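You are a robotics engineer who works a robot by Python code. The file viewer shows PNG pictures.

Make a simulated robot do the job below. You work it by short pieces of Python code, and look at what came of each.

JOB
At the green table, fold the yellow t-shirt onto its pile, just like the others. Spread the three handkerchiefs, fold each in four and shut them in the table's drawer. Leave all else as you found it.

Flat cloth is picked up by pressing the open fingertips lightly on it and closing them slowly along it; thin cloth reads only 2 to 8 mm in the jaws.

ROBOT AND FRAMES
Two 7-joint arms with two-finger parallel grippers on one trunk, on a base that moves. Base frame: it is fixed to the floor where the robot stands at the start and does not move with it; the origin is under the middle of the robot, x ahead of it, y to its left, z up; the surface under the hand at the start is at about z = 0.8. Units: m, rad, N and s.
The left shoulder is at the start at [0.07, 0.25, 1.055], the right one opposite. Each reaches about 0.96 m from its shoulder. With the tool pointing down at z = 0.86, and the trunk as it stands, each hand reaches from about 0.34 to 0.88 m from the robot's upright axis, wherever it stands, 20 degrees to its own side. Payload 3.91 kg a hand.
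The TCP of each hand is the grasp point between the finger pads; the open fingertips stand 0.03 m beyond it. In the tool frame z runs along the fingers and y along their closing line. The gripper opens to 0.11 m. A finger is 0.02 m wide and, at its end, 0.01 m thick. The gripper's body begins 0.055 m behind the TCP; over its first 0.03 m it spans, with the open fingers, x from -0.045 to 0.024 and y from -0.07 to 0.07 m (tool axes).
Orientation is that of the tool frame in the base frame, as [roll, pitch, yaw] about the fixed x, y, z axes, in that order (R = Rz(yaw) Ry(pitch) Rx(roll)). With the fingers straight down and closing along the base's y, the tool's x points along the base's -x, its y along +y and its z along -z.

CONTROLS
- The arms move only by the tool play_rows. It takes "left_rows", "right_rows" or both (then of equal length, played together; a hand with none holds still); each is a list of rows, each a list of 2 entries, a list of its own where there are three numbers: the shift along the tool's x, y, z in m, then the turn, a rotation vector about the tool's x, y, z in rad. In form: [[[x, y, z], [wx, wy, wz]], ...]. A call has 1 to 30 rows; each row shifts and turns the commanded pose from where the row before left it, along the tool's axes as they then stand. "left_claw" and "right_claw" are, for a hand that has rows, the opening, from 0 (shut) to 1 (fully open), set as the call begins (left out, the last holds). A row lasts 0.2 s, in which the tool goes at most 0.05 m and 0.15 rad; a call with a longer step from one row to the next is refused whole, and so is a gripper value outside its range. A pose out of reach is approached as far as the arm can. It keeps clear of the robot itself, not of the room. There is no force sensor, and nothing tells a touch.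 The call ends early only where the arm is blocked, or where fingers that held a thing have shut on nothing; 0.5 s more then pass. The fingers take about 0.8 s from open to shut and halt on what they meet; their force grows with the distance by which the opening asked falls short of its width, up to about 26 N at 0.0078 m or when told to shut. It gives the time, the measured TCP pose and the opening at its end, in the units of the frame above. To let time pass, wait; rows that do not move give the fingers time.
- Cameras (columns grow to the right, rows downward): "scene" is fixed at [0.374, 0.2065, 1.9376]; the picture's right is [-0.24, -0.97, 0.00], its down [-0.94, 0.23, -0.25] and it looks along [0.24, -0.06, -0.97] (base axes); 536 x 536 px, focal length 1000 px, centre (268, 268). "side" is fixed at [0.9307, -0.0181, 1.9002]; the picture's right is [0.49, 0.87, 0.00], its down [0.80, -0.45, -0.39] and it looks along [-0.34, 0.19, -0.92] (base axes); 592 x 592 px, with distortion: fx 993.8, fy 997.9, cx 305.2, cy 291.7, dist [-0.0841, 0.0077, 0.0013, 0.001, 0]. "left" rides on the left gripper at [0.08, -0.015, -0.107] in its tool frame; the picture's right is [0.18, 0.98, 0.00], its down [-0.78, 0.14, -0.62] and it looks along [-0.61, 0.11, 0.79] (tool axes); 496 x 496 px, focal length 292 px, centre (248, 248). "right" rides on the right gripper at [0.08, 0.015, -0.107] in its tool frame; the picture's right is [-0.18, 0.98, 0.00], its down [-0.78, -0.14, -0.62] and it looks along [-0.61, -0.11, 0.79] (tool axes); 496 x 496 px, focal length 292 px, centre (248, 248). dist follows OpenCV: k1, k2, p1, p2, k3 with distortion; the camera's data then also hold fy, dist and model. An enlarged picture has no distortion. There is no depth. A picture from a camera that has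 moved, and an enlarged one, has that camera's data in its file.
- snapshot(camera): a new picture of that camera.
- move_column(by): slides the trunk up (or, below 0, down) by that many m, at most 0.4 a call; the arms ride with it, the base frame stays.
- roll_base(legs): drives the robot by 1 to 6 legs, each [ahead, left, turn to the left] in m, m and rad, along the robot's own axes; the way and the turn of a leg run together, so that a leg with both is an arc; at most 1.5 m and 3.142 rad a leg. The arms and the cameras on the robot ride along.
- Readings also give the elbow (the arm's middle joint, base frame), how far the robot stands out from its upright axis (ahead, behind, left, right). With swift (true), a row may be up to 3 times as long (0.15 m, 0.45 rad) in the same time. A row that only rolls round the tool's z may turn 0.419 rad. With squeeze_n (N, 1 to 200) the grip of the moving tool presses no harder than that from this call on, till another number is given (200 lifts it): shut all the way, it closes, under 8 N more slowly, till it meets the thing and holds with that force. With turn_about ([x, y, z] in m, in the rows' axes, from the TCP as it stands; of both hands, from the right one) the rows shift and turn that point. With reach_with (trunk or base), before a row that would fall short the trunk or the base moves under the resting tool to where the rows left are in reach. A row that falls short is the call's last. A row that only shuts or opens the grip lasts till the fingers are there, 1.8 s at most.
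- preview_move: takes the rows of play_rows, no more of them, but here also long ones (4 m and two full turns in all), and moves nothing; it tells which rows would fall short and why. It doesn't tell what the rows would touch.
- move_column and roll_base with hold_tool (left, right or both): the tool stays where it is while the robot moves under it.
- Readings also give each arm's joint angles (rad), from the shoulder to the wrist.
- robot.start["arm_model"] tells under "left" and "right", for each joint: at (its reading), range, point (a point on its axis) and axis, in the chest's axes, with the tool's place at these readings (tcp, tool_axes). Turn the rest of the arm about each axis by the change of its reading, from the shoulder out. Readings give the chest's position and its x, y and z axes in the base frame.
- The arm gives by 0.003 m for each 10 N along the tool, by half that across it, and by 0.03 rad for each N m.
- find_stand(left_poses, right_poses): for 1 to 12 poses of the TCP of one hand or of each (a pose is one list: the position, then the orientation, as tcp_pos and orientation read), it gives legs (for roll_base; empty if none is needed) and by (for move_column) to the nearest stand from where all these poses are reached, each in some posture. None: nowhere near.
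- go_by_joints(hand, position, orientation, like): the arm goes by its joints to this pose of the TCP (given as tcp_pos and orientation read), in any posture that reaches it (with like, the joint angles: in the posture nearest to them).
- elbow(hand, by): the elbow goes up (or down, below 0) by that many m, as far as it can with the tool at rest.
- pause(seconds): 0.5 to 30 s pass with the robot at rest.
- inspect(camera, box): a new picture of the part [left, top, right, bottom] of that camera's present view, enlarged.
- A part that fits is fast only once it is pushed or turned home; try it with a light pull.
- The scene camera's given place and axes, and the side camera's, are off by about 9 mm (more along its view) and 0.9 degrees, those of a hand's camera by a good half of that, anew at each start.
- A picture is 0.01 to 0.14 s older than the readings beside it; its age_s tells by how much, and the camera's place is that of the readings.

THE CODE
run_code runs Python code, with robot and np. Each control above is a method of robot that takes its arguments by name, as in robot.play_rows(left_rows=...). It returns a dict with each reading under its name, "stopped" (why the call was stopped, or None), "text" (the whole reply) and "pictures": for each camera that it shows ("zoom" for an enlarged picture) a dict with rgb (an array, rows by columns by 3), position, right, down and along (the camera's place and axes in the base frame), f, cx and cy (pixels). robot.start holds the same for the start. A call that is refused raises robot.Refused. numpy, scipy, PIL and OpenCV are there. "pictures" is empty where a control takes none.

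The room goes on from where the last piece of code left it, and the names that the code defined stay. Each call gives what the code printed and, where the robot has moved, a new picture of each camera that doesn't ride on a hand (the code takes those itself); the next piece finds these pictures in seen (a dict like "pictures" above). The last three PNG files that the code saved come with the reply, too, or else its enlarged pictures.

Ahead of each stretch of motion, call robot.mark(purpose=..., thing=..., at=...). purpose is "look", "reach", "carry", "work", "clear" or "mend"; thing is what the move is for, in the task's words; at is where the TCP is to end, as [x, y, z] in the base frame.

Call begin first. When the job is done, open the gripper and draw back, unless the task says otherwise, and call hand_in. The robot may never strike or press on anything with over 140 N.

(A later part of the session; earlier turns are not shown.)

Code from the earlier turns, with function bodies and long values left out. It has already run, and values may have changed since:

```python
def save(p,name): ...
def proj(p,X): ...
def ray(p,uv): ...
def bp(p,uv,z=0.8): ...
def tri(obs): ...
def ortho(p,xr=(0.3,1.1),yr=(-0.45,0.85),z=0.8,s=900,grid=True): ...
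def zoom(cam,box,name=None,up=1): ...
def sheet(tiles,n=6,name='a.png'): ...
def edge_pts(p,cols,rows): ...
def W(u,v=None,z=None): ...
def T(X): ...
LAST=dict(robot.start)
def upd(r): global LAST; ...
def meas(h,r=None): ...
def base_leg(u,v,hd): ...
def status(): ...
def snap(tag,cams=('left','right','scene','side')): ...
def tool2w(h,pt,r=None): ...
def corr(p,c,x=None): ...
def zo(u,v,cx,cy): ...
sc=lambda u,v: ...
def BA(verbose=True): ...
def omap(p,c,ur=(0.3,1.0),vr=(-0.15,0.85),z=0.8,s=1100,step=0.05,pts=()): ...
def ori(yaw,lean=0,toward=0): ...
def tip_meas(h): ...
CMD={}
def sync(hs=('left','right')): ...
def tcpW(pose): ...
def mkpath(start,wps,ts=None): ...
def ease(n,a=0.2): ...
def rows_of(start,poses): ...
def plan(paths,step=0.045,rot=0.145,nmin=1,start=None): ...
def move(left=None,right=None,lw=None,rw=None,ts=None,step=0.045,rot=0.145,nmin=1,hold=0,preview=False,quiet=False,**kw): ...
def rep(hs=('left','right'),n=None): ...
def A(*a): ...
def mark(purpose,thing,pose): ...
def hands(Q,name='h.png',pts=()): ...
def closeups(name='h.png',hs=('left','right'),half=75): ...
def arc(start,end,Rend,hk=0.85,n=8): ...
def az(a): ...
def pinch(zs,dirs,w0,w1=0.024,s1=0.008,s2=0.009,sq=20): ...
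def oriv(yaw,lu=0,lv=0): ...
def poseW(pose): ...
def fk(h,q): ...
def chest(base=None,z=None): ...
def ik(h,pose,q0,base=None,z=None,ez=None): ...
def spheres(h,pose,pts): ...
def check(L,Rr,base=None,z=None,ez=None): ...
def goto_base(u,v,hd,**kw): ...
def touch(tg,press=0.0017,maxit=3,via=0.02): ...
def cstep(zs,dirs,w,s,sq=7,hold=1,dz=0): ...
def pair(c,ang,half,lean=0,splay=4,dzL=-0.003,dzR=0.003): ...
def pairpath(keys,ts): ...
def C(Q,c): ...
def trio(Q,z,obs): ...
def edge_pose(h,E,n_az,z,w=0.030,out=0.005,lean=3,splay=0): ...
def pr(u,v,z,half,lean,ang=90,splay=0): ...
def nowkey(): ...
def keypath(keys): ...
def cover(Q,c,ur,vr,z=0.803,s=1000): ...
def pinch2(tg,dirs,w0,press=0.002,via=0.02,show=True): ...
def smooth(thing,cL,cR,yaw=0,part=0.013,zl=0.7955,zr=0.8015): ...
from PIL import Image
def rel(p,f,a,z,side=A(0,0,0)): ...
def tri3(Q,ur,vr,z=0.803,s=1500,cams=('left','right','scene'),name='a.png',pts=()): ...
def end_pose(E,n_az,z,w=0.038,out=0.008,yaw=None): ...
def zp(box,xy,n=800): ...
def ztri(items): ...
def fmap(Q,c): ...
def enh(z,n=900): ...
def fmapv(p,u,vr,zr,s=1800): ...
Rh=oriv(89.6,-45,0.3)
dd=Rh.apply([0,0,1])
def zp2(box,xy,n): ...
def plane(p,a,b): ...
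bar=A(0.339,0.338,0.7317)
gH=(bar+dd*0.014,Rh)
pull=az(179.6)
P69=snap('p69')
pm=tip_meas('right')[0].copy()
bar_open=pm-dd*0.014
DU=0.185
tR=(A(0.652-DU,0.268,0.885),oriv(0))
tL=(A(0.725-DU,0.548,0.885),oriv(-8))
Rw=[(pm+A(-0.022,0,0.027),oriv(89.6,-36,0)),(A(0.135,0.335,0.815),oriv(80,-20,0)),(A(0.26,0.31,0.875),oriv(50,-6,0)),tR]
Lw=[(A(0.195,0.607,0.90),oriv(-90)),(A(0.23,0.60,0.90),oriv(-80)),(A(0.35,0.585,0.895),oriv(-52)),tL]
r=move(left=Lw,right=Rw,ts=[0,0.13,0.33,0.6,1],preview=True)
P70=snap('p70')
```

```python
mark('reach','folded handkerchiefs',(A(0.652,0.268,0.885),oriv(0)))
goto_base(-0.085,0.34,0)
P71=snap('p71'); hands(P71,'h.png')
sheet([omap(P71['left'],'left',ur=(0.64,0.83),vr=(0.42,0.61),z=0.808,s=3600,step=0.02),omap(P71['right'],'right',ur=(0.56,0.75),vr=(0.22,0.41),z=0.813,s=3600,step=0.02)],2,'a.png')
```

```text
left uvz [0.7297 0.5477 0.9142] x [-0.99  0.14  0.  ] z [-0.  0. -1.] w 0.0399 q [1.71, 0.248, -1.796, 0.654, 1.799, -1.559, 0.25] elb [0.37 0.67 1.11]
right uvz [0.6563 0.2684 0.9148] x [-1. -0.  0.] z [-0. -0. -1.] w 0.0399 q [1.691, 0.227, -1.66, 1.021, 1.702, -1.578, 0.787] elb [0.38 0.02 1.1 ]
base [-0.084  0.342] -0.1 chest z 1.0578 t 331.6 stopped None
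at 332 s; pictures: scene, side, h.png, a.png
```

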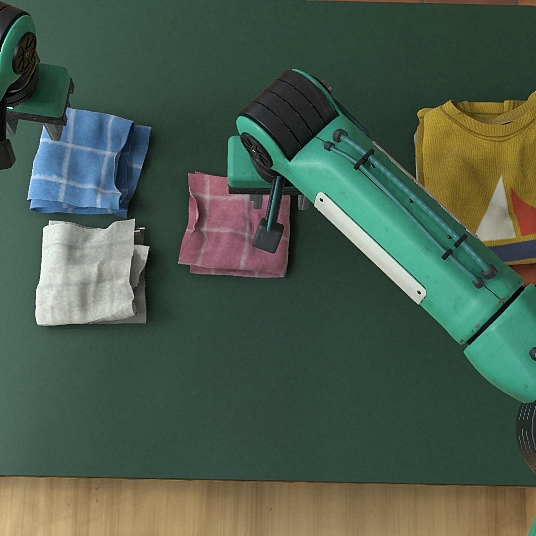

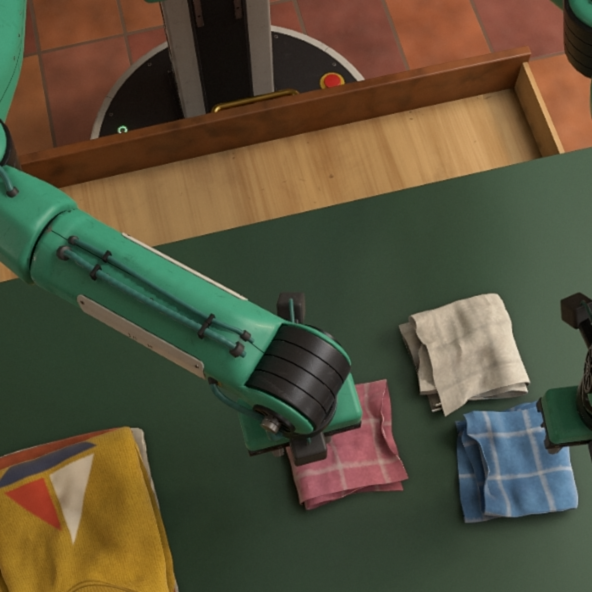

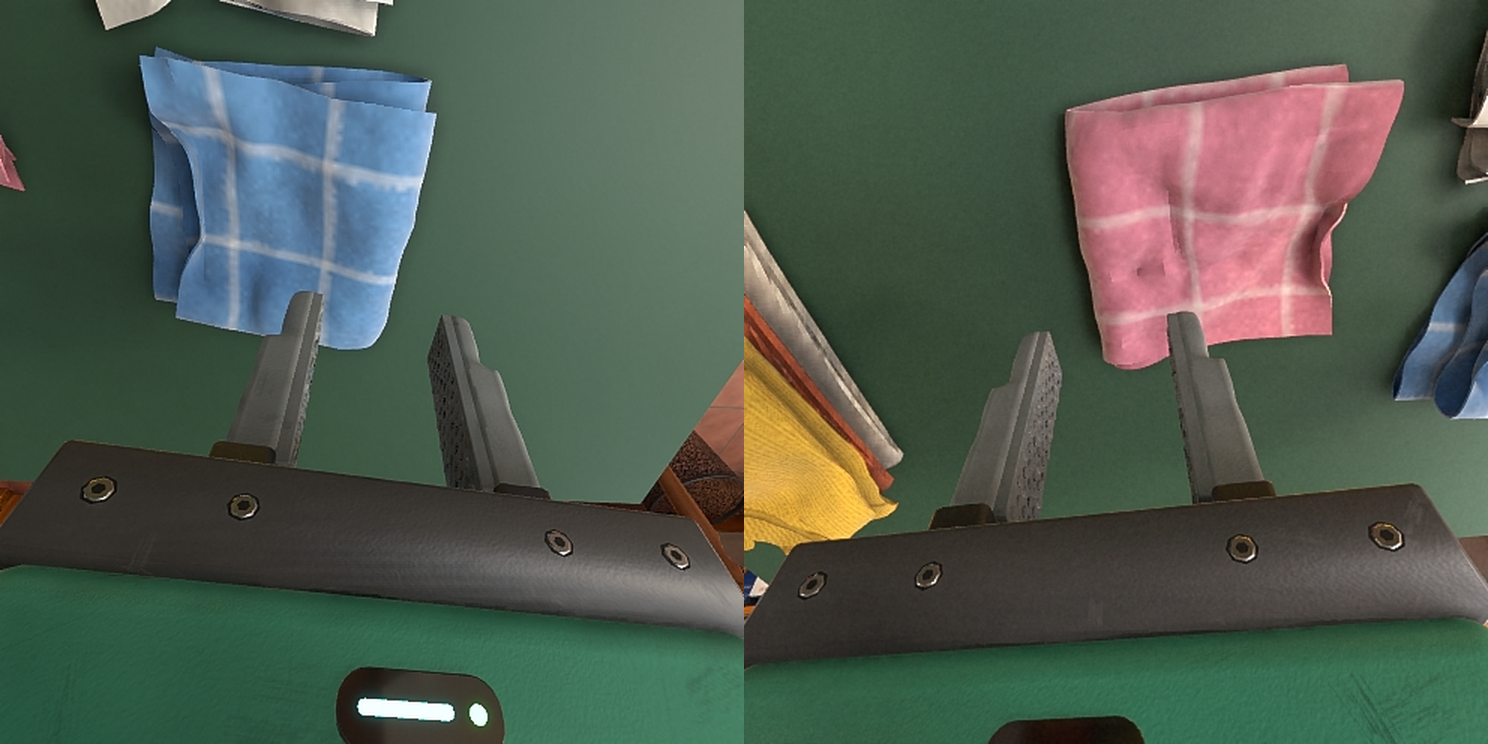

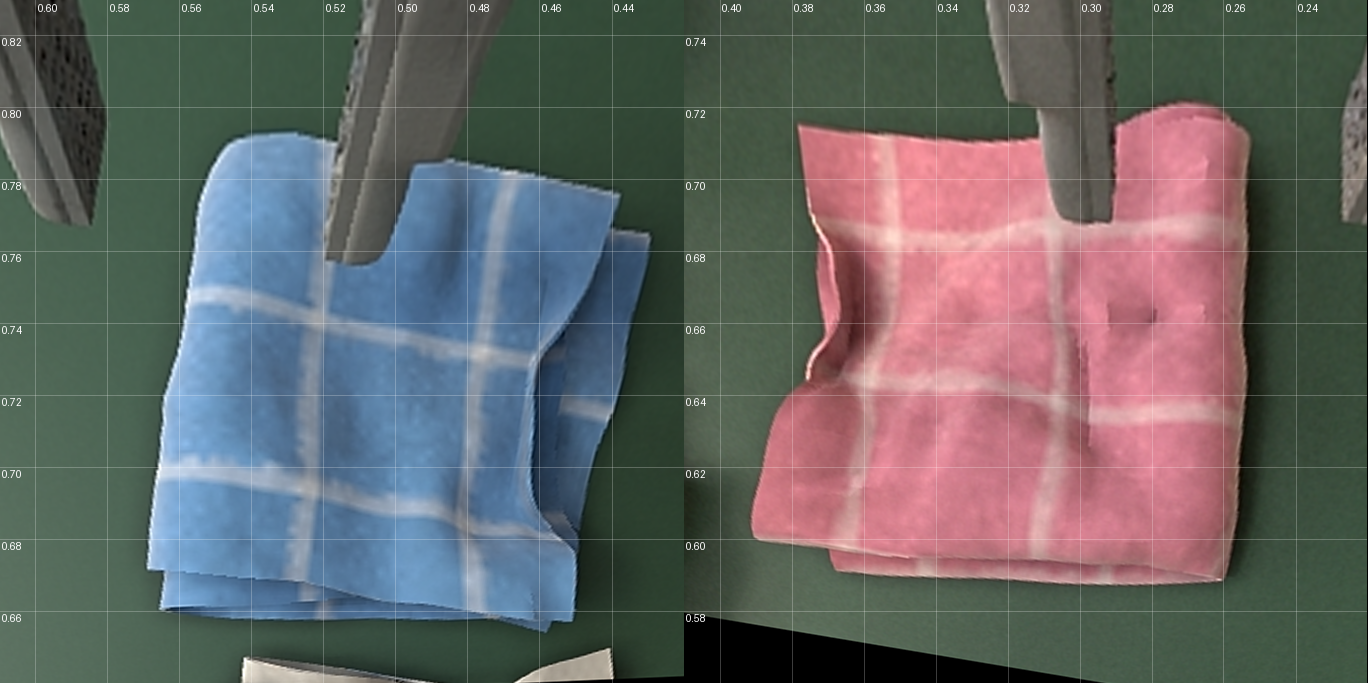

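```python
gL=end_pose((0.723,0.563),81,0.7935,w=0.04,out=0.010); gR=end_pose((0.652,0.2545),-92,0.8015,w=0.04,out=0.010)
print(gL[0],gR[0]); check([gL],[gR])
mark('reach','folded handkerchiefs',gR)
zs=touch({'left':gL,'right':gR},press=0.0022,via=0.04)
closeups('h.png',half=120); rep()
```

```text
[0.72143566 0.55312312 0.7935    ] [0.65234899 0.26449391 0.8015    ]
[0.721 0.553 0.794] clr 0.158 14 13 err 0.000 0.000 [ 1.8  0.1 -2.5  0.7  2.5 -1.2  0.1] [ 1.8  0.2 -2.1  1.   2.  -1.3  0.8]
touch {'left': (0.7965, 3.0), 'right': (0.8052, 3.7)}
left tip [0.7206 0.5533 0.7965] err mm [-0.9  0.2  3. ] rot [ 0.  -0.   0.3] w 0.0399 q [ 1.6   0.29 -1.82  0.73  1.77 -1.43  0.27]
right tip [0.6519 0.2648 0.8052] err mm [-0.4  0.3  3.7] rot [ 0.2 -0.  -0.1] w 0.0397 q [ 1.59  0.24 -1.7   1.05  1.65 -1.47  0.84]
rows None t 333.6 chest z 1.0581
at 334 s; pictures: scene, side, h.png
```

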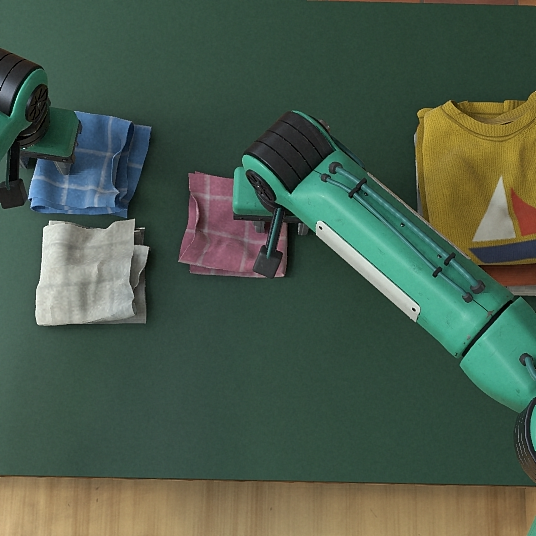

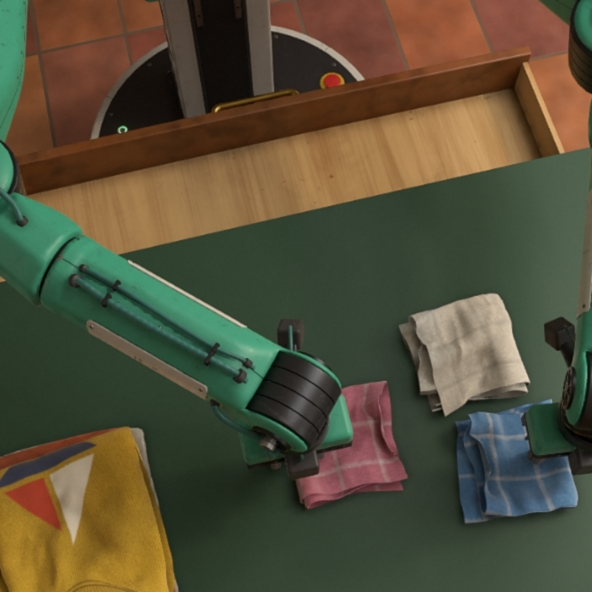

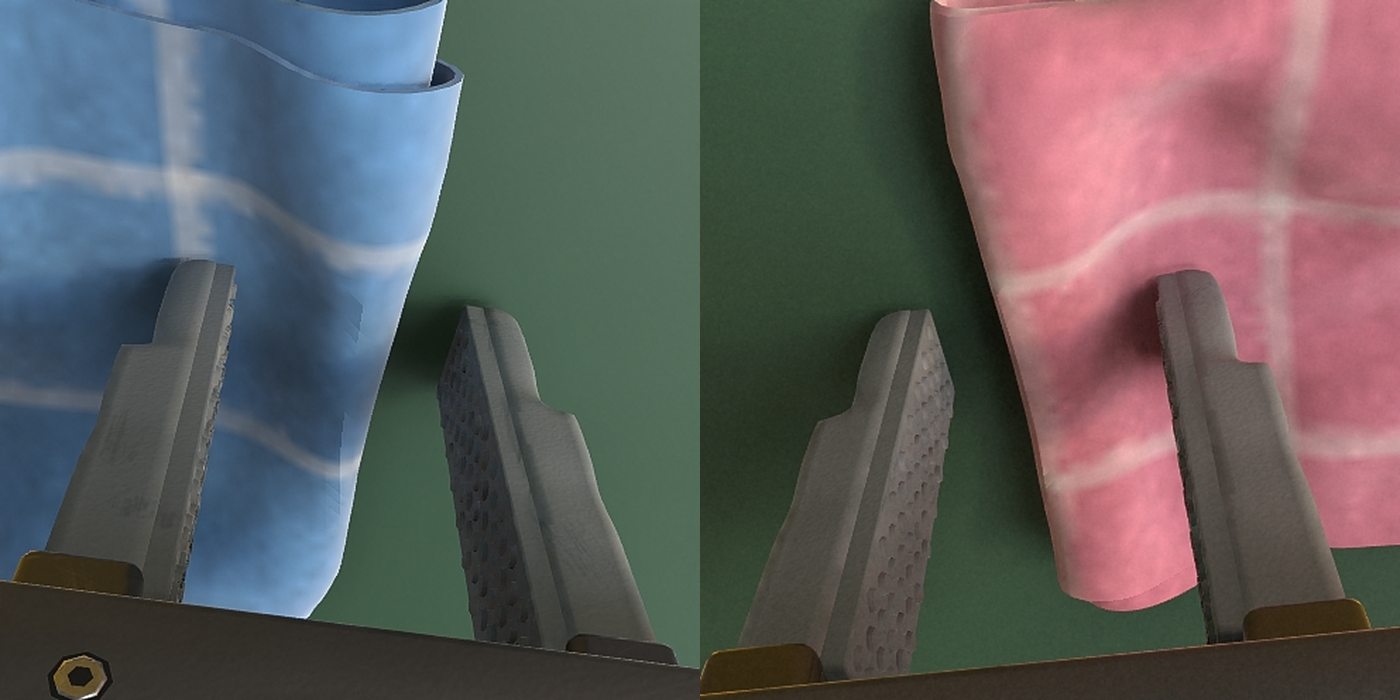

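```python
dirs={'left':az(-99),'right':az(88)}
cstep(zs,dirs,0.019,0.008,hold=2)
cstep(zs,dirs,0.0,0.006,sq=20,hold=3,dz=0.0003)
closeups('h.png',half=120); rep()
```

```text
w {'left': 0.0221, 'right': 0.0204} dz {'left': 2.1, 'right': 2.6}
w {'left': 0.004, 'right': 0.0099} dz {'left': 2.0, 'right': 2.2}
left tip [0.7182 0.5395 0.7966] err mm [-1.   0.2  2. ] rot [-0.   0.1  0.2] w 0.004 q [ 1.6   0.28 -1.81  0.74  1.76 -1.44  0.29]
right tip [0.6524 0.2785 0.8055] err mm [-0.4  0.   2.2] rot [ 0.2 -0.3  0.1] w 0.0099 q [ 1.59  0.22 -1.69  1.04  1.64 -1.47  0.85]
rows None t 336.2 chest z 1.0579
at 336 s; pictures: scene, side, h.png
```

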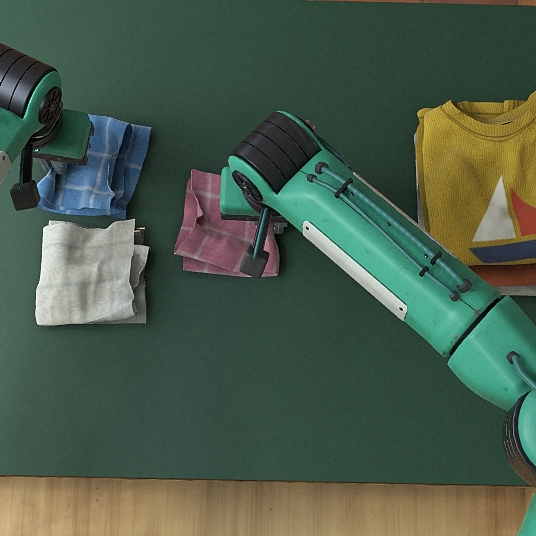

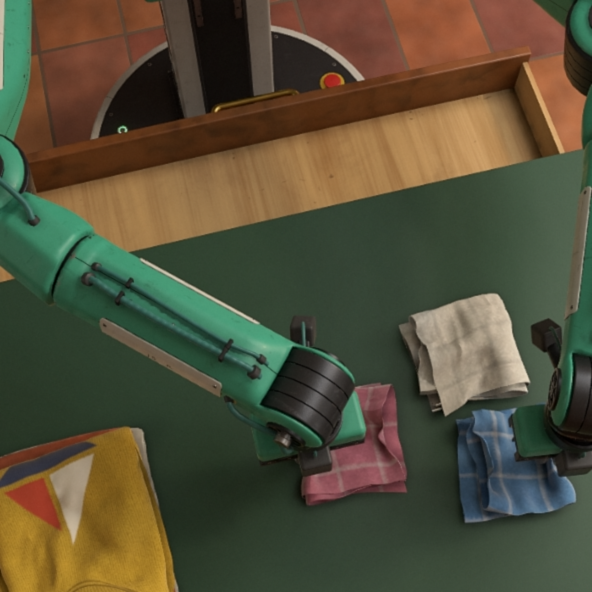

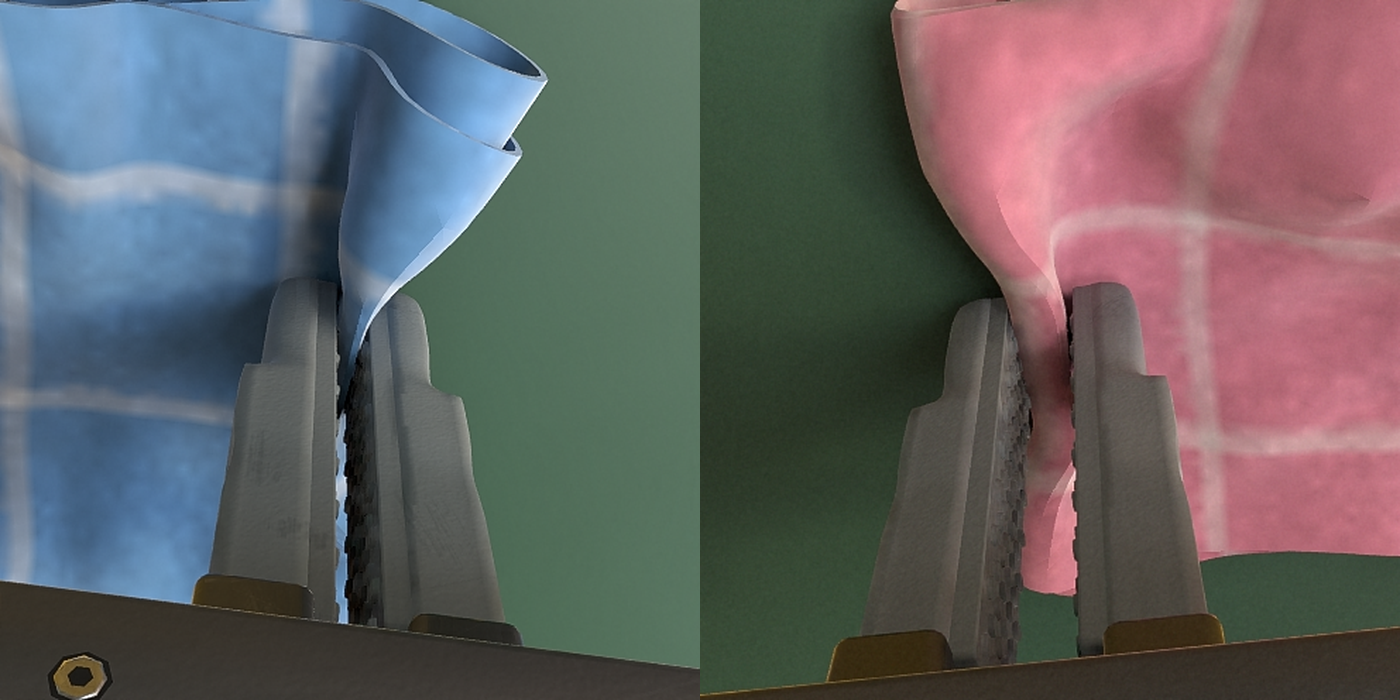

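```python
pL,pR=CMD['left'][0].copy(),CMD['right'][0].copy()
Lw=[(pL+A(-0.002,-0.008,0.06),oriv(-8,1,8)),(A(0.69,0.53,0.955),oriv(-3,0,33))]
Rw=[(pR+A(0,0.008,0.06),oriv(-2,0,-6)),(A(0.62,0.27,0.962),oriv(0,0,-33))]
check(Lw,Rw)
mark('carry','folded handkerchiefs',(A(0.27,0.12,0.715),oriv(0,0,-35)))
move(left=Lw,right=Rw,ts=[0,0.4,1],step=0.03)
P72=snap('p72'); hands(P72,'h.png')
zoom('side',[290,330,592,592],'a.png',up=1.4)
```

```text
[0.717 0.531 0.855] clr 0.142 14 13 err 0.000 0.000 [ 1.8  0.3 -2.1  0.7  2.2 -1.4  0.2] [ 1.8  0.2 -1.9  1.   2.  -1.4  0.8]
[0.69  0.53  0.955] clr 0.255 18 18 err 0.000 0.000 [ 1.8  0.5 -1.8  0.9  2.3 -1.4  0.3] [ 1.8  0.5 -1.7  1.3  2.2 -1.2  0.7]
left tip [0.6877 0.5302 0.9555] err mm [-2.3  0.2  0.5] rot [ 0.2 -0.1 -0.2] w 0.0038 q [ 1.68  0.53 -1.53  0.94  2.11 -1.46  0.35]
right tip [0.6181 0.2698 0.9627] err mm [-1.9 -0.2  0.7] rot [-0.2  0.  -0. ] w 0.0088 q [ 1.6   0.52 -1.38  1.3   1.94 -1.36  0.78]
rows 7 t 338.6 chest z 1.0598
at 340 s; pictures: scene, side, h.png, a.png
```

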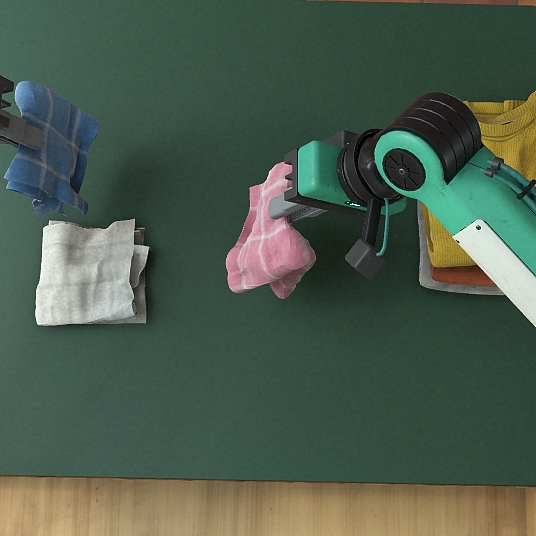

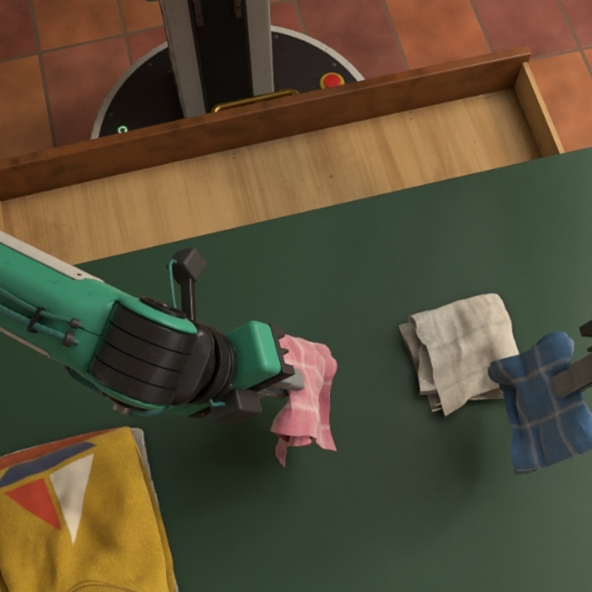

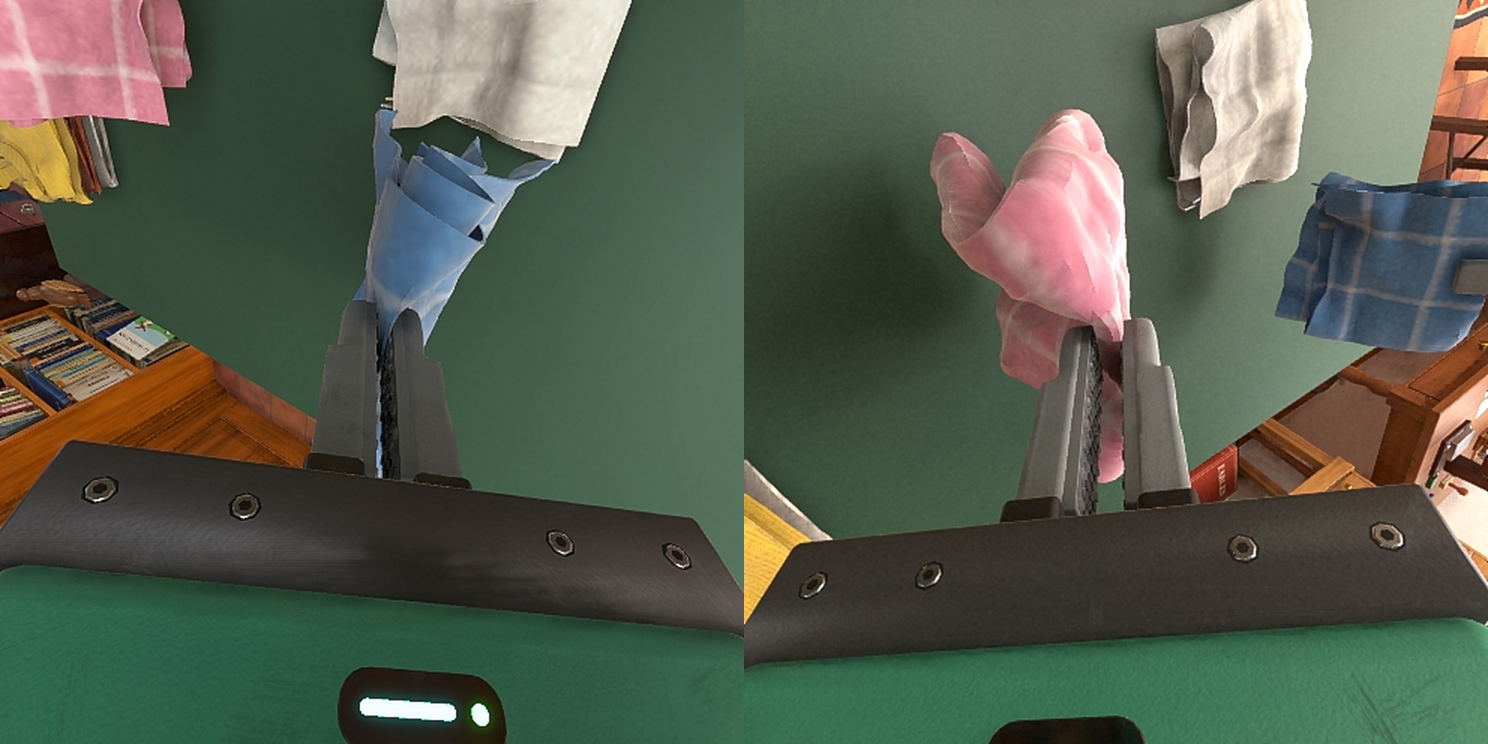

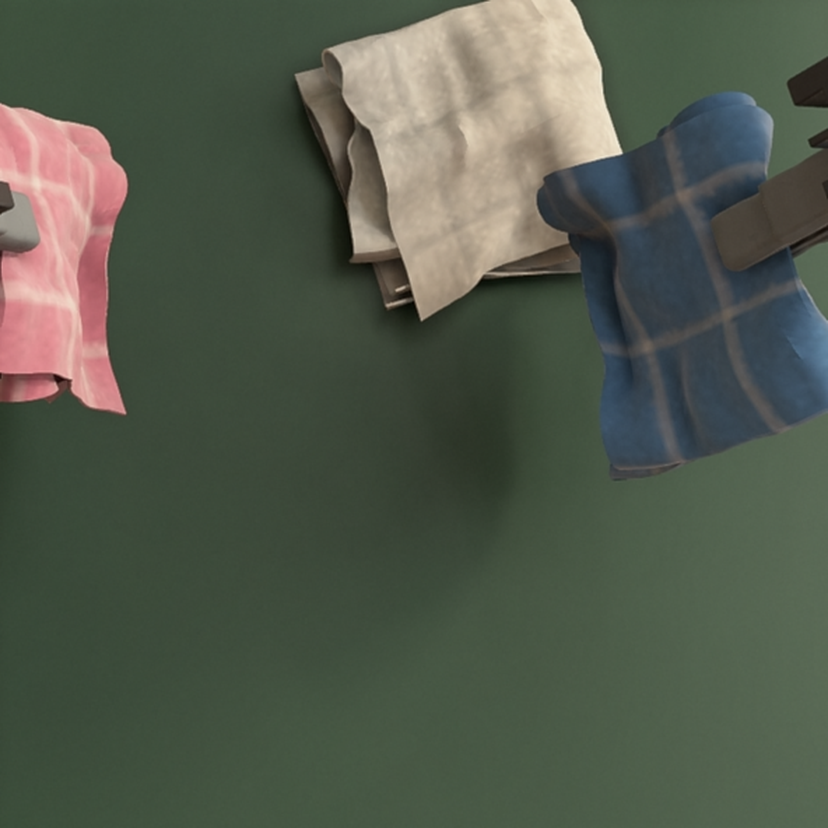

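```python
for nm,obs in [('pink low far',{'side':(283,465),'right':(195,257)}),('pink low near',{'scene':(283,297),'right':(134,90)}),('pink top far',{'side':(336,452),'scene':(250,186)}),('pink top near',{'scene':(238,293),'right':(218,75)}),('blue top far',{'side':(514,473),'right':(356,209)}),('blue near tip',{'scene':(86,214),'left':(257,74)}),('blue low near',{'scene':(38,213),'left':(370,108)})]:
    X,e=tri([(C(P72,c),np.array(uv,float)) for c,uv in obs.items()]); print(nm,T(X).round(3),np.round(e,4))
z1=zoom('scene',[0,70,160,230]); z2=zoom('scene',[200,150,360,310]); z3=zoom('side',[240,320,400,480])
sheet([Image.fromarray(z['rgb']).resize((620,620),Image.LANCZOS) for z in (z1,z2,z3)],3,'b.png')
```

```text
pink low far [0.677 0.251 0.885] [0.0051 0.0051]
pink low near [0.555 0.265 0.842] [0.0004 0.0004]
pink top far [0.676 0.304 0.873] [0.0002 0.0002]
pink top near [0.554 0.316 0.872] [0.0018 0.0018]
blue top far [0.743 0.482 0.858] [0.0001 0.0001]
blue near tip [0.632 0.484 0.893] [0.0018 0.0018]
blue low near [0.644 0.547 0.848] [0.0041 0.0041]
at 340 s; pictures: b.png
```

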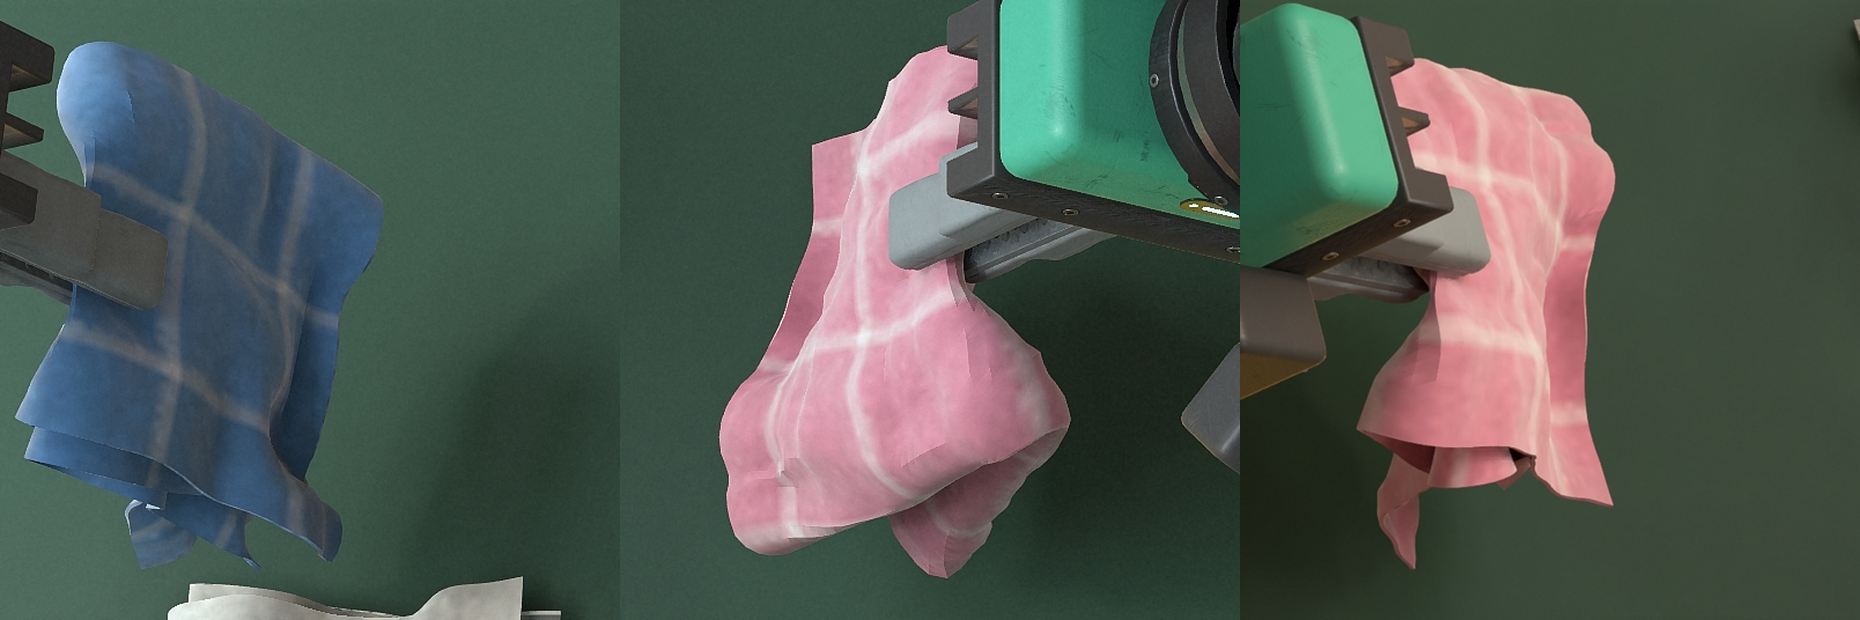

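```python
uL,uR=0.263,0.273
RL=oriv(0,5,34); RR=oriv(0,5,-34)
L1=[(A(0.50,0.48,0.972),oriv(-1,2,34)),(A(uL,0.41,0.925),RL)]
R1=[(A(0.47,0.268,0.965),oriv(0,2,-34)),(A(uR,0.265,0.935),RR)]
L2=[(A(uL,0.408,0.815),RL),(A(uL,0.44,0.788),RL),(A(uL,0.50,0.755),RL),(A(uL,0.555,0.712),RL)]
R2=[(A(uR,0.265,0.828),RR),(A(uR,0.232,0.803),RR),(A(uR,0.172,0.766),RR),(A(uR,0.115,0.718),RR)]
check(L1+L2,R1+R2)
r=move(left=L1+L2,right=R1+R2,preview=True)
```

```text
[0.5   0.48  0.972] clr 0.201 18 18 err 0.000 0.000 [ 1.8  0.8 -1.7  1.7  2.2 -1.2  0.8] [ 1.8  0.8 -1.6  1.8  2.1 -1.1  1. ]
[0.263 0.41  0.925] clr 0.132 18 18 err 0.000 0.000 [ 1.9  0.9 -1.7  2.4  1.9 -0.9  1.4] [ 1.9  0.9 -1.7  2.4  2.  -1.   1.4]
[0.263 0.408 0.815] clr 0.131 18 18 err 0.000 0.000 [ 1.9  0.8 -2.1  2.4  1.6 -0.6  1.5] [ 1.9  0.9 -2.1  2.4  1.7 -0.7  1.4]
[0.263 0.44  0.788] clr 0.195 18 18 err 0.000 0.000 [ 1.9  0.9 -2.3  2.4  1.6 -0.6  1.3] [ 1.9  0.9 -2.2  2.4  1.7 -0.6  1.2]
[0.263 0.5   0.755] clr 0.315 18 18 err 0.000 0.000 [ 2.   1.  -2.5  2.4  1.7 -0.5  1. ] [ 2.   1.1 -2.5  2.4  1.8 -0.6  0.9]
[0.263 0.555 0.712] clr 0.427 18 18 err 0.000 0.000 [ 1.9  1.2 -2.6  2.3  1.8 -0.5  0.7] [ 2.   1.2 -2.6  2.3  1.9 -0.6  0.7]
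25 rows: every row is in reach
at 340 s; pictures: scene, side
```

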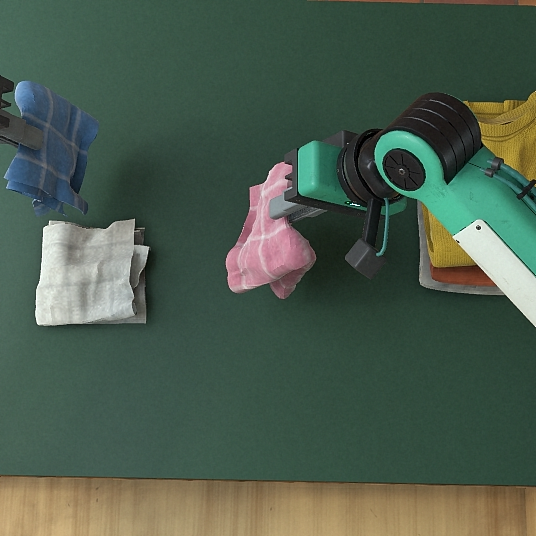

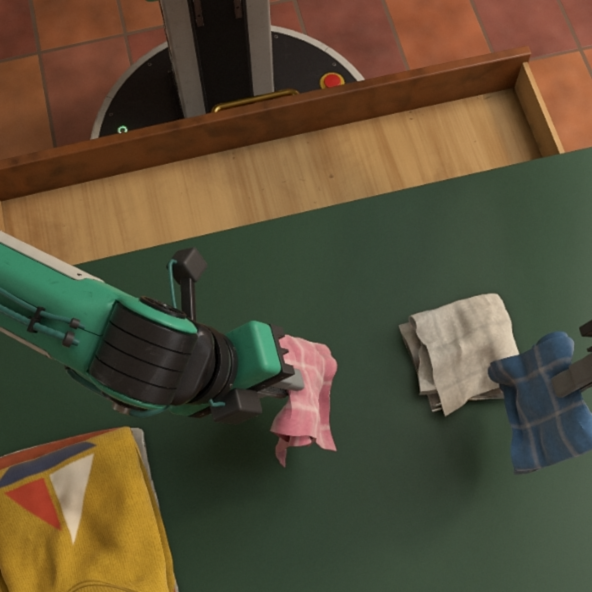

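```python
mark('carry','folded handkerchiefs',R2[-1])
move(left=L1+[(A(uL,0.408,0.83),RL)],right=R1+[(A(uR,0.265,0.843),RR)],step=0.04)
P73=snap('p73'); hands(P73,'h.png')
zoom('side',[130,20,480,300],'a.png',up=1.6); status()
```

```text
left tip [0.2621 0.408  0.8299] err mm [-0.9  0.  -0.1] rot [-0.  -0.1 -0. ] w 0.0038 q [ 1.6   0.92 -1.76  2.44  1.58 -0.86  1.47]
right tip [0.2722 0.2644 0.8432] err mm [-0.8 -0.6  0.2] rot [ 0.  -0.2 -0.1] w 0.0088 q [ 1.43  0.96 -1.53  2.43  1.62 -1.    1.43]
rows 21 t 345.4 chest z 1.0569
left uvz [0.2646 0.4248 0.8547] x [-1.    0.03  0.08] z [-0.08 -0.56 -0.83] w 0.0038 q [1.595, 0.922, -1.759, 2.445, 1.583, -0.864, 1.47] elb [0.24 0.9  1.06]
right uvz [0.2746 0.2476 0.868 ] x [-1.   -0.02  0.08] z [-0.08  0.56 -0.83] w 0.0088 q [1.428, 0.955, -1.527, 2.429, 1.618, -1.004, 1.428] elb [ 0.23 -0.23  1.02]
base [-0.084  0.342] -0.1 chest z 1.0569 t 345.4 stopped None
at 346 s; pictures: scene, side, h.png, a.png
```

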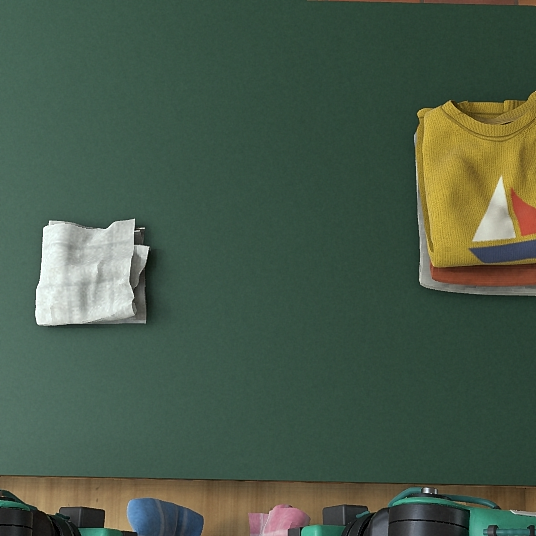

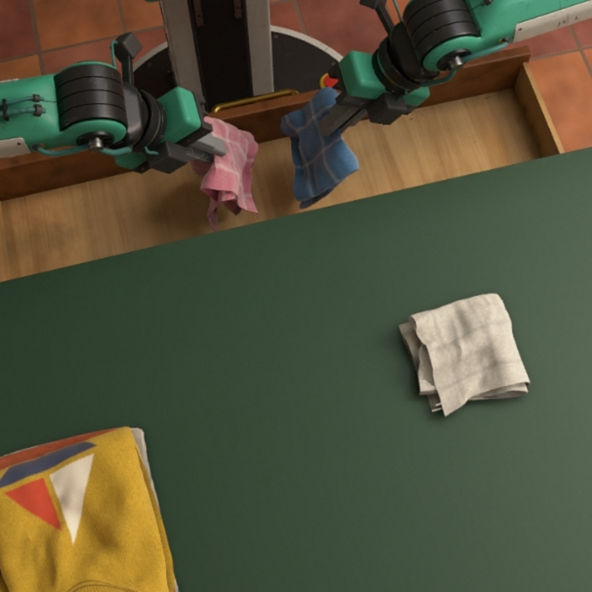

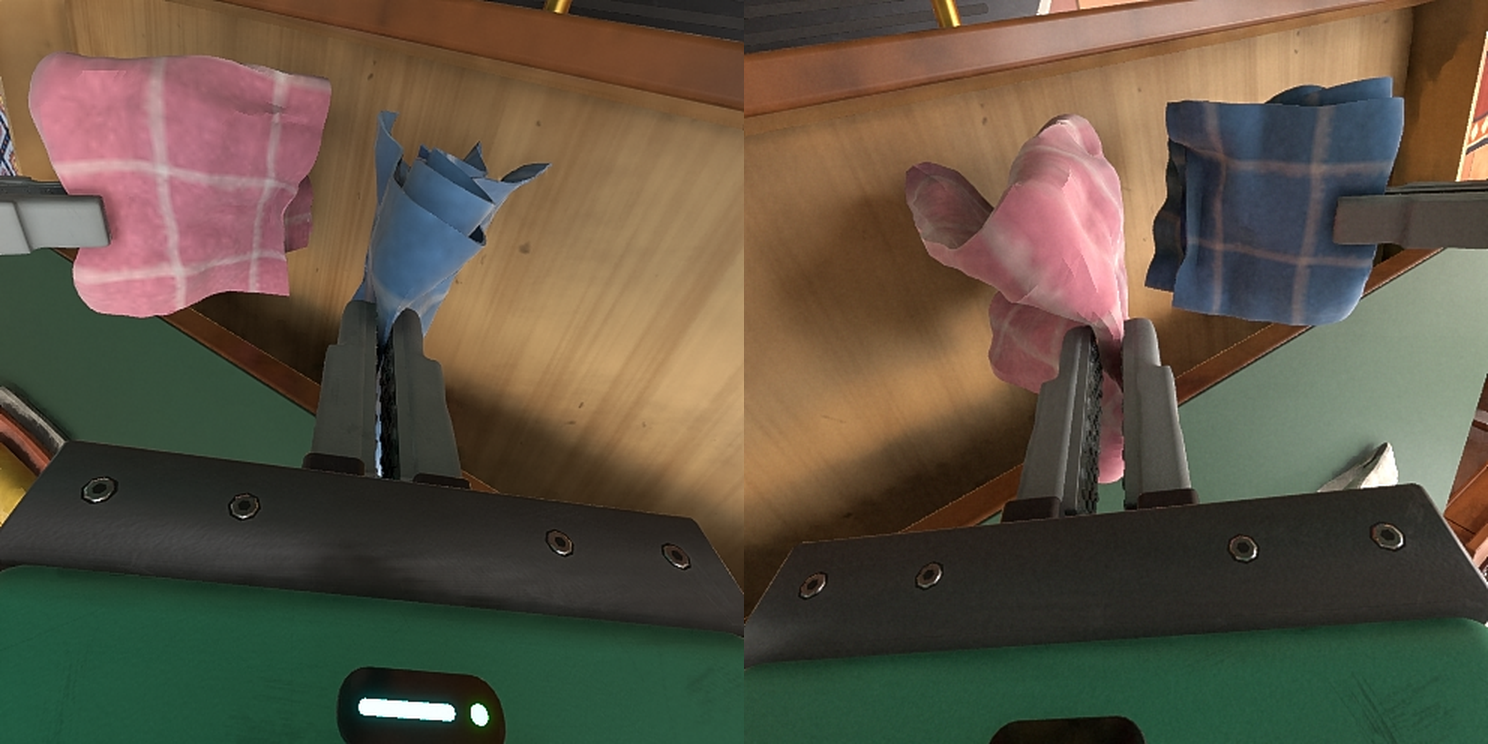

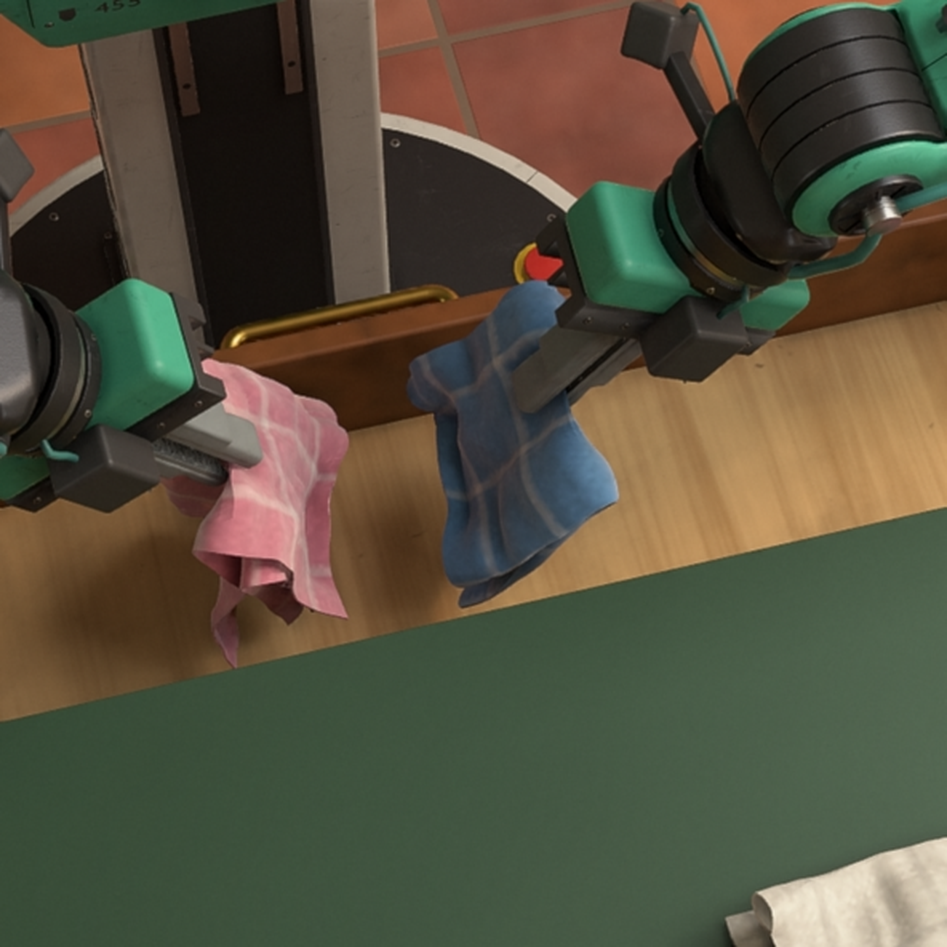

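```python
L2=[(A(uL,0.411,0.798),RL),(A(uL,0.445,0.783),RL),(A(uL,0.50,0.755),RL)]
R2=[(A(uR,0.262,0.812),RR),(A(uR,0.228,0.797),RR),(A(uR,0.172,0.766),RR)]
move(left=L2,right=R2,step=0.022)
P74=snap('p74'); hands(P74,'h.png')
zoom('side',[90,20,480,300],'a.png',up=1.6); status()
```

```text
left tip [0.2617 0.5003 0.7544] err mm [-1.3  0.3 -0.6] rot [ 0.  -0.2  0.1] w 0.0038 q [ 1.46  1.2  -1.88  2.4   1.58 -0.81  1.07]
right tip [0.2724 0.1715 0.7658] err mm [-0.6 -0.5 -0.2] rot [ 0.1 -0.2 -0.1] w 0.0088 q [ 1.25  1.23 -1.6   2.38  1.62 -0.93  1.02]
rows 8 t 347.7 chest z 1.0568
left uvz [0.2641 0.517  0.7792] x [-1.    0.02  0.08] z [-0.08 -0.56 -0.83] w 0.0038 q [1.459, 1.203, -1.878, 2.4, 1.585, -0.81, 1.066] elb [0.14 0.96 1.03]
right uvz [0.2748 0.1548 0.7906] x [-1.   -0.02  0.08] z [-0.08  0.56 -0.83] w 0.0088 q [1.25, 1.23, -1.597, 2.379, 1.625, -0.927, 1.025] elb [ 0.13 -0.28  1.01]
base [-0.084  0.342] -0.1 chest z 1.0568 t 347.7 stopped None
at 348 s; pictures: scene, side, h.png, a.png
```

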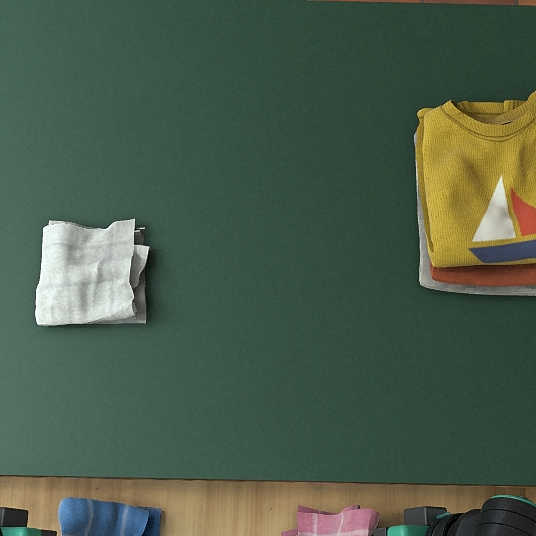

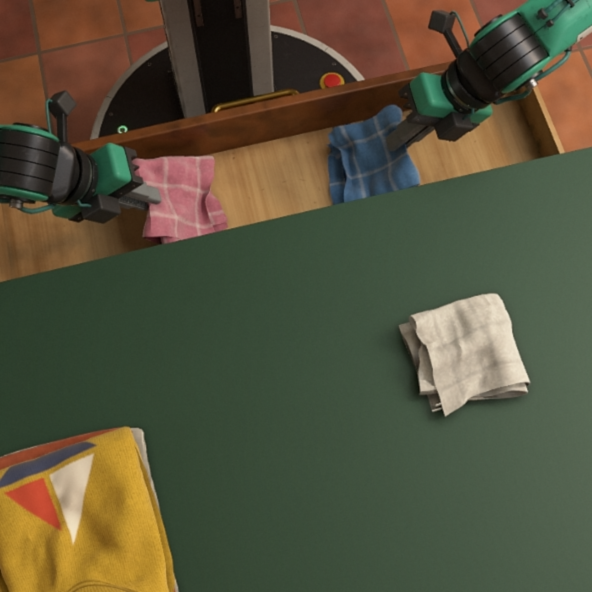

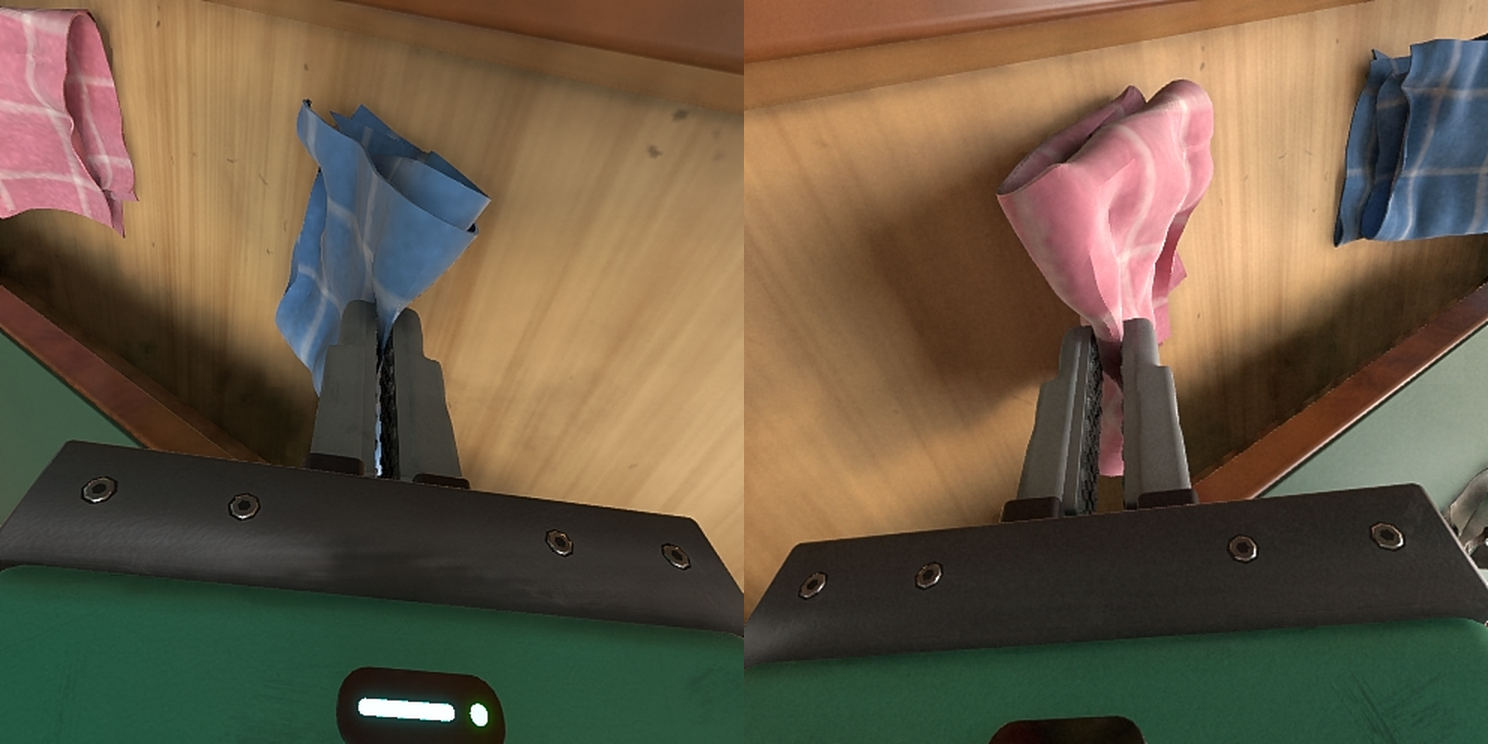

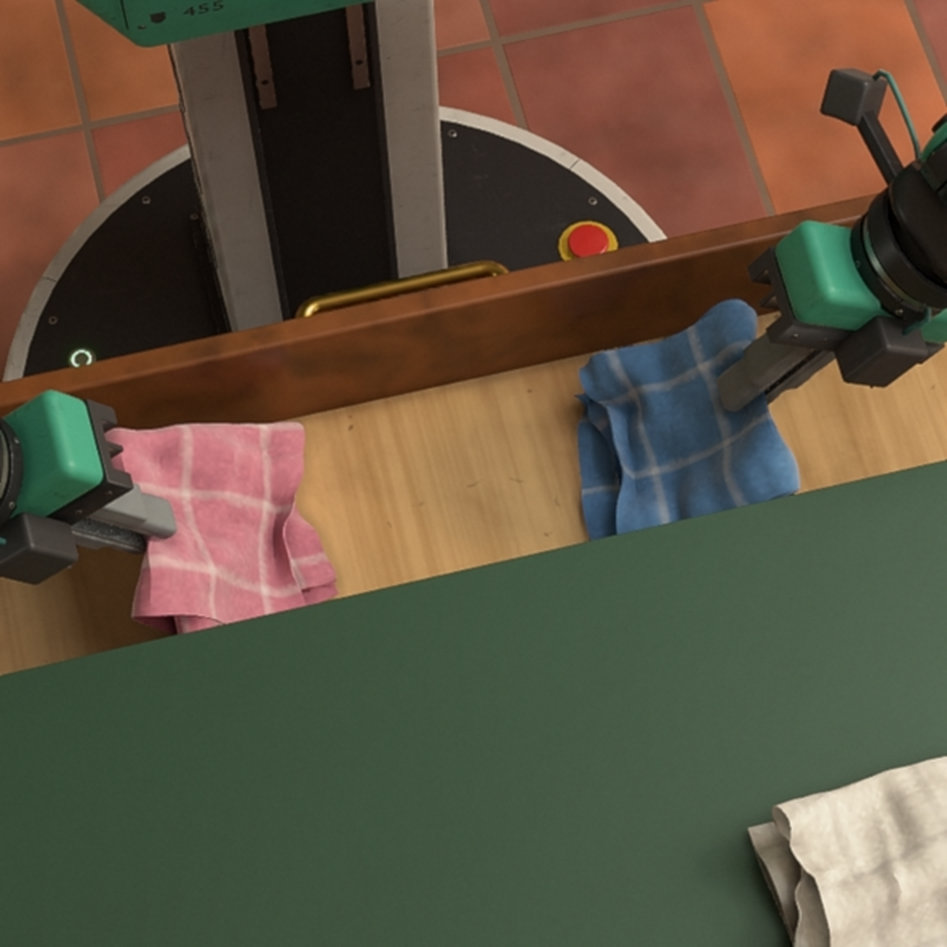

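```python
L3=[(A(uL,0.532,0.732),RL),(A(uL,0.555,0.711),RL)]
R3=[(A(uR,0.140,0.740),RR),(A(uR,0.117,0.718),RR)]
move(left=L3,right=R3,step=0.02)
P75=snap('p75'); hands(P75,'h.png')
zoom('side',[30,0,530,300],'a.png',up=1.8); status()
```

```text
left tip [0.2615 0.556  0.7104] err mm [-1.5  1.  -0.6] rot [ 0.  -0.3  0.1] w 0.0038 q [ 1.37  1.32 -1.92  2.31  1.64 -0.78  0.8 ]
right tip [0.272  0.1167 0.7178] err mm [-1.  -0.3 -0.2] rot [-0.1 -0.1  0.1] w 0.0088 q [ 1.18  1.34 -1.67  2.29  1.67 -0.86  0.76]
rows 5 t 349.1 chest z 1.0583
left uvz [0.2638 0.5728 0.7352] x [-1.    0.02  0.08] z [-0.08 -0.56 -0.83] w 0.0038 q [1.368, 1.323, -1.915, 2.314, 1.641, -0.777, 0.798] elb [0.1  0.97 1.03]
right uvz [0.2744 0.1    0.7426] x [-1.   -0.03  0.08] z [-0.08  0.56 -0.83] w 0.0088 q [1.183, 1.34, -1.674, 2.29, 1.674, -0.86, 0.763] elb [ 0.09 -0.29  1.01]
base [-0.084  0.342] -0.1 chest z 1.0583 t 349.1 stopped None
at 349 s; pictures: scene, side, h.png, a.png
```

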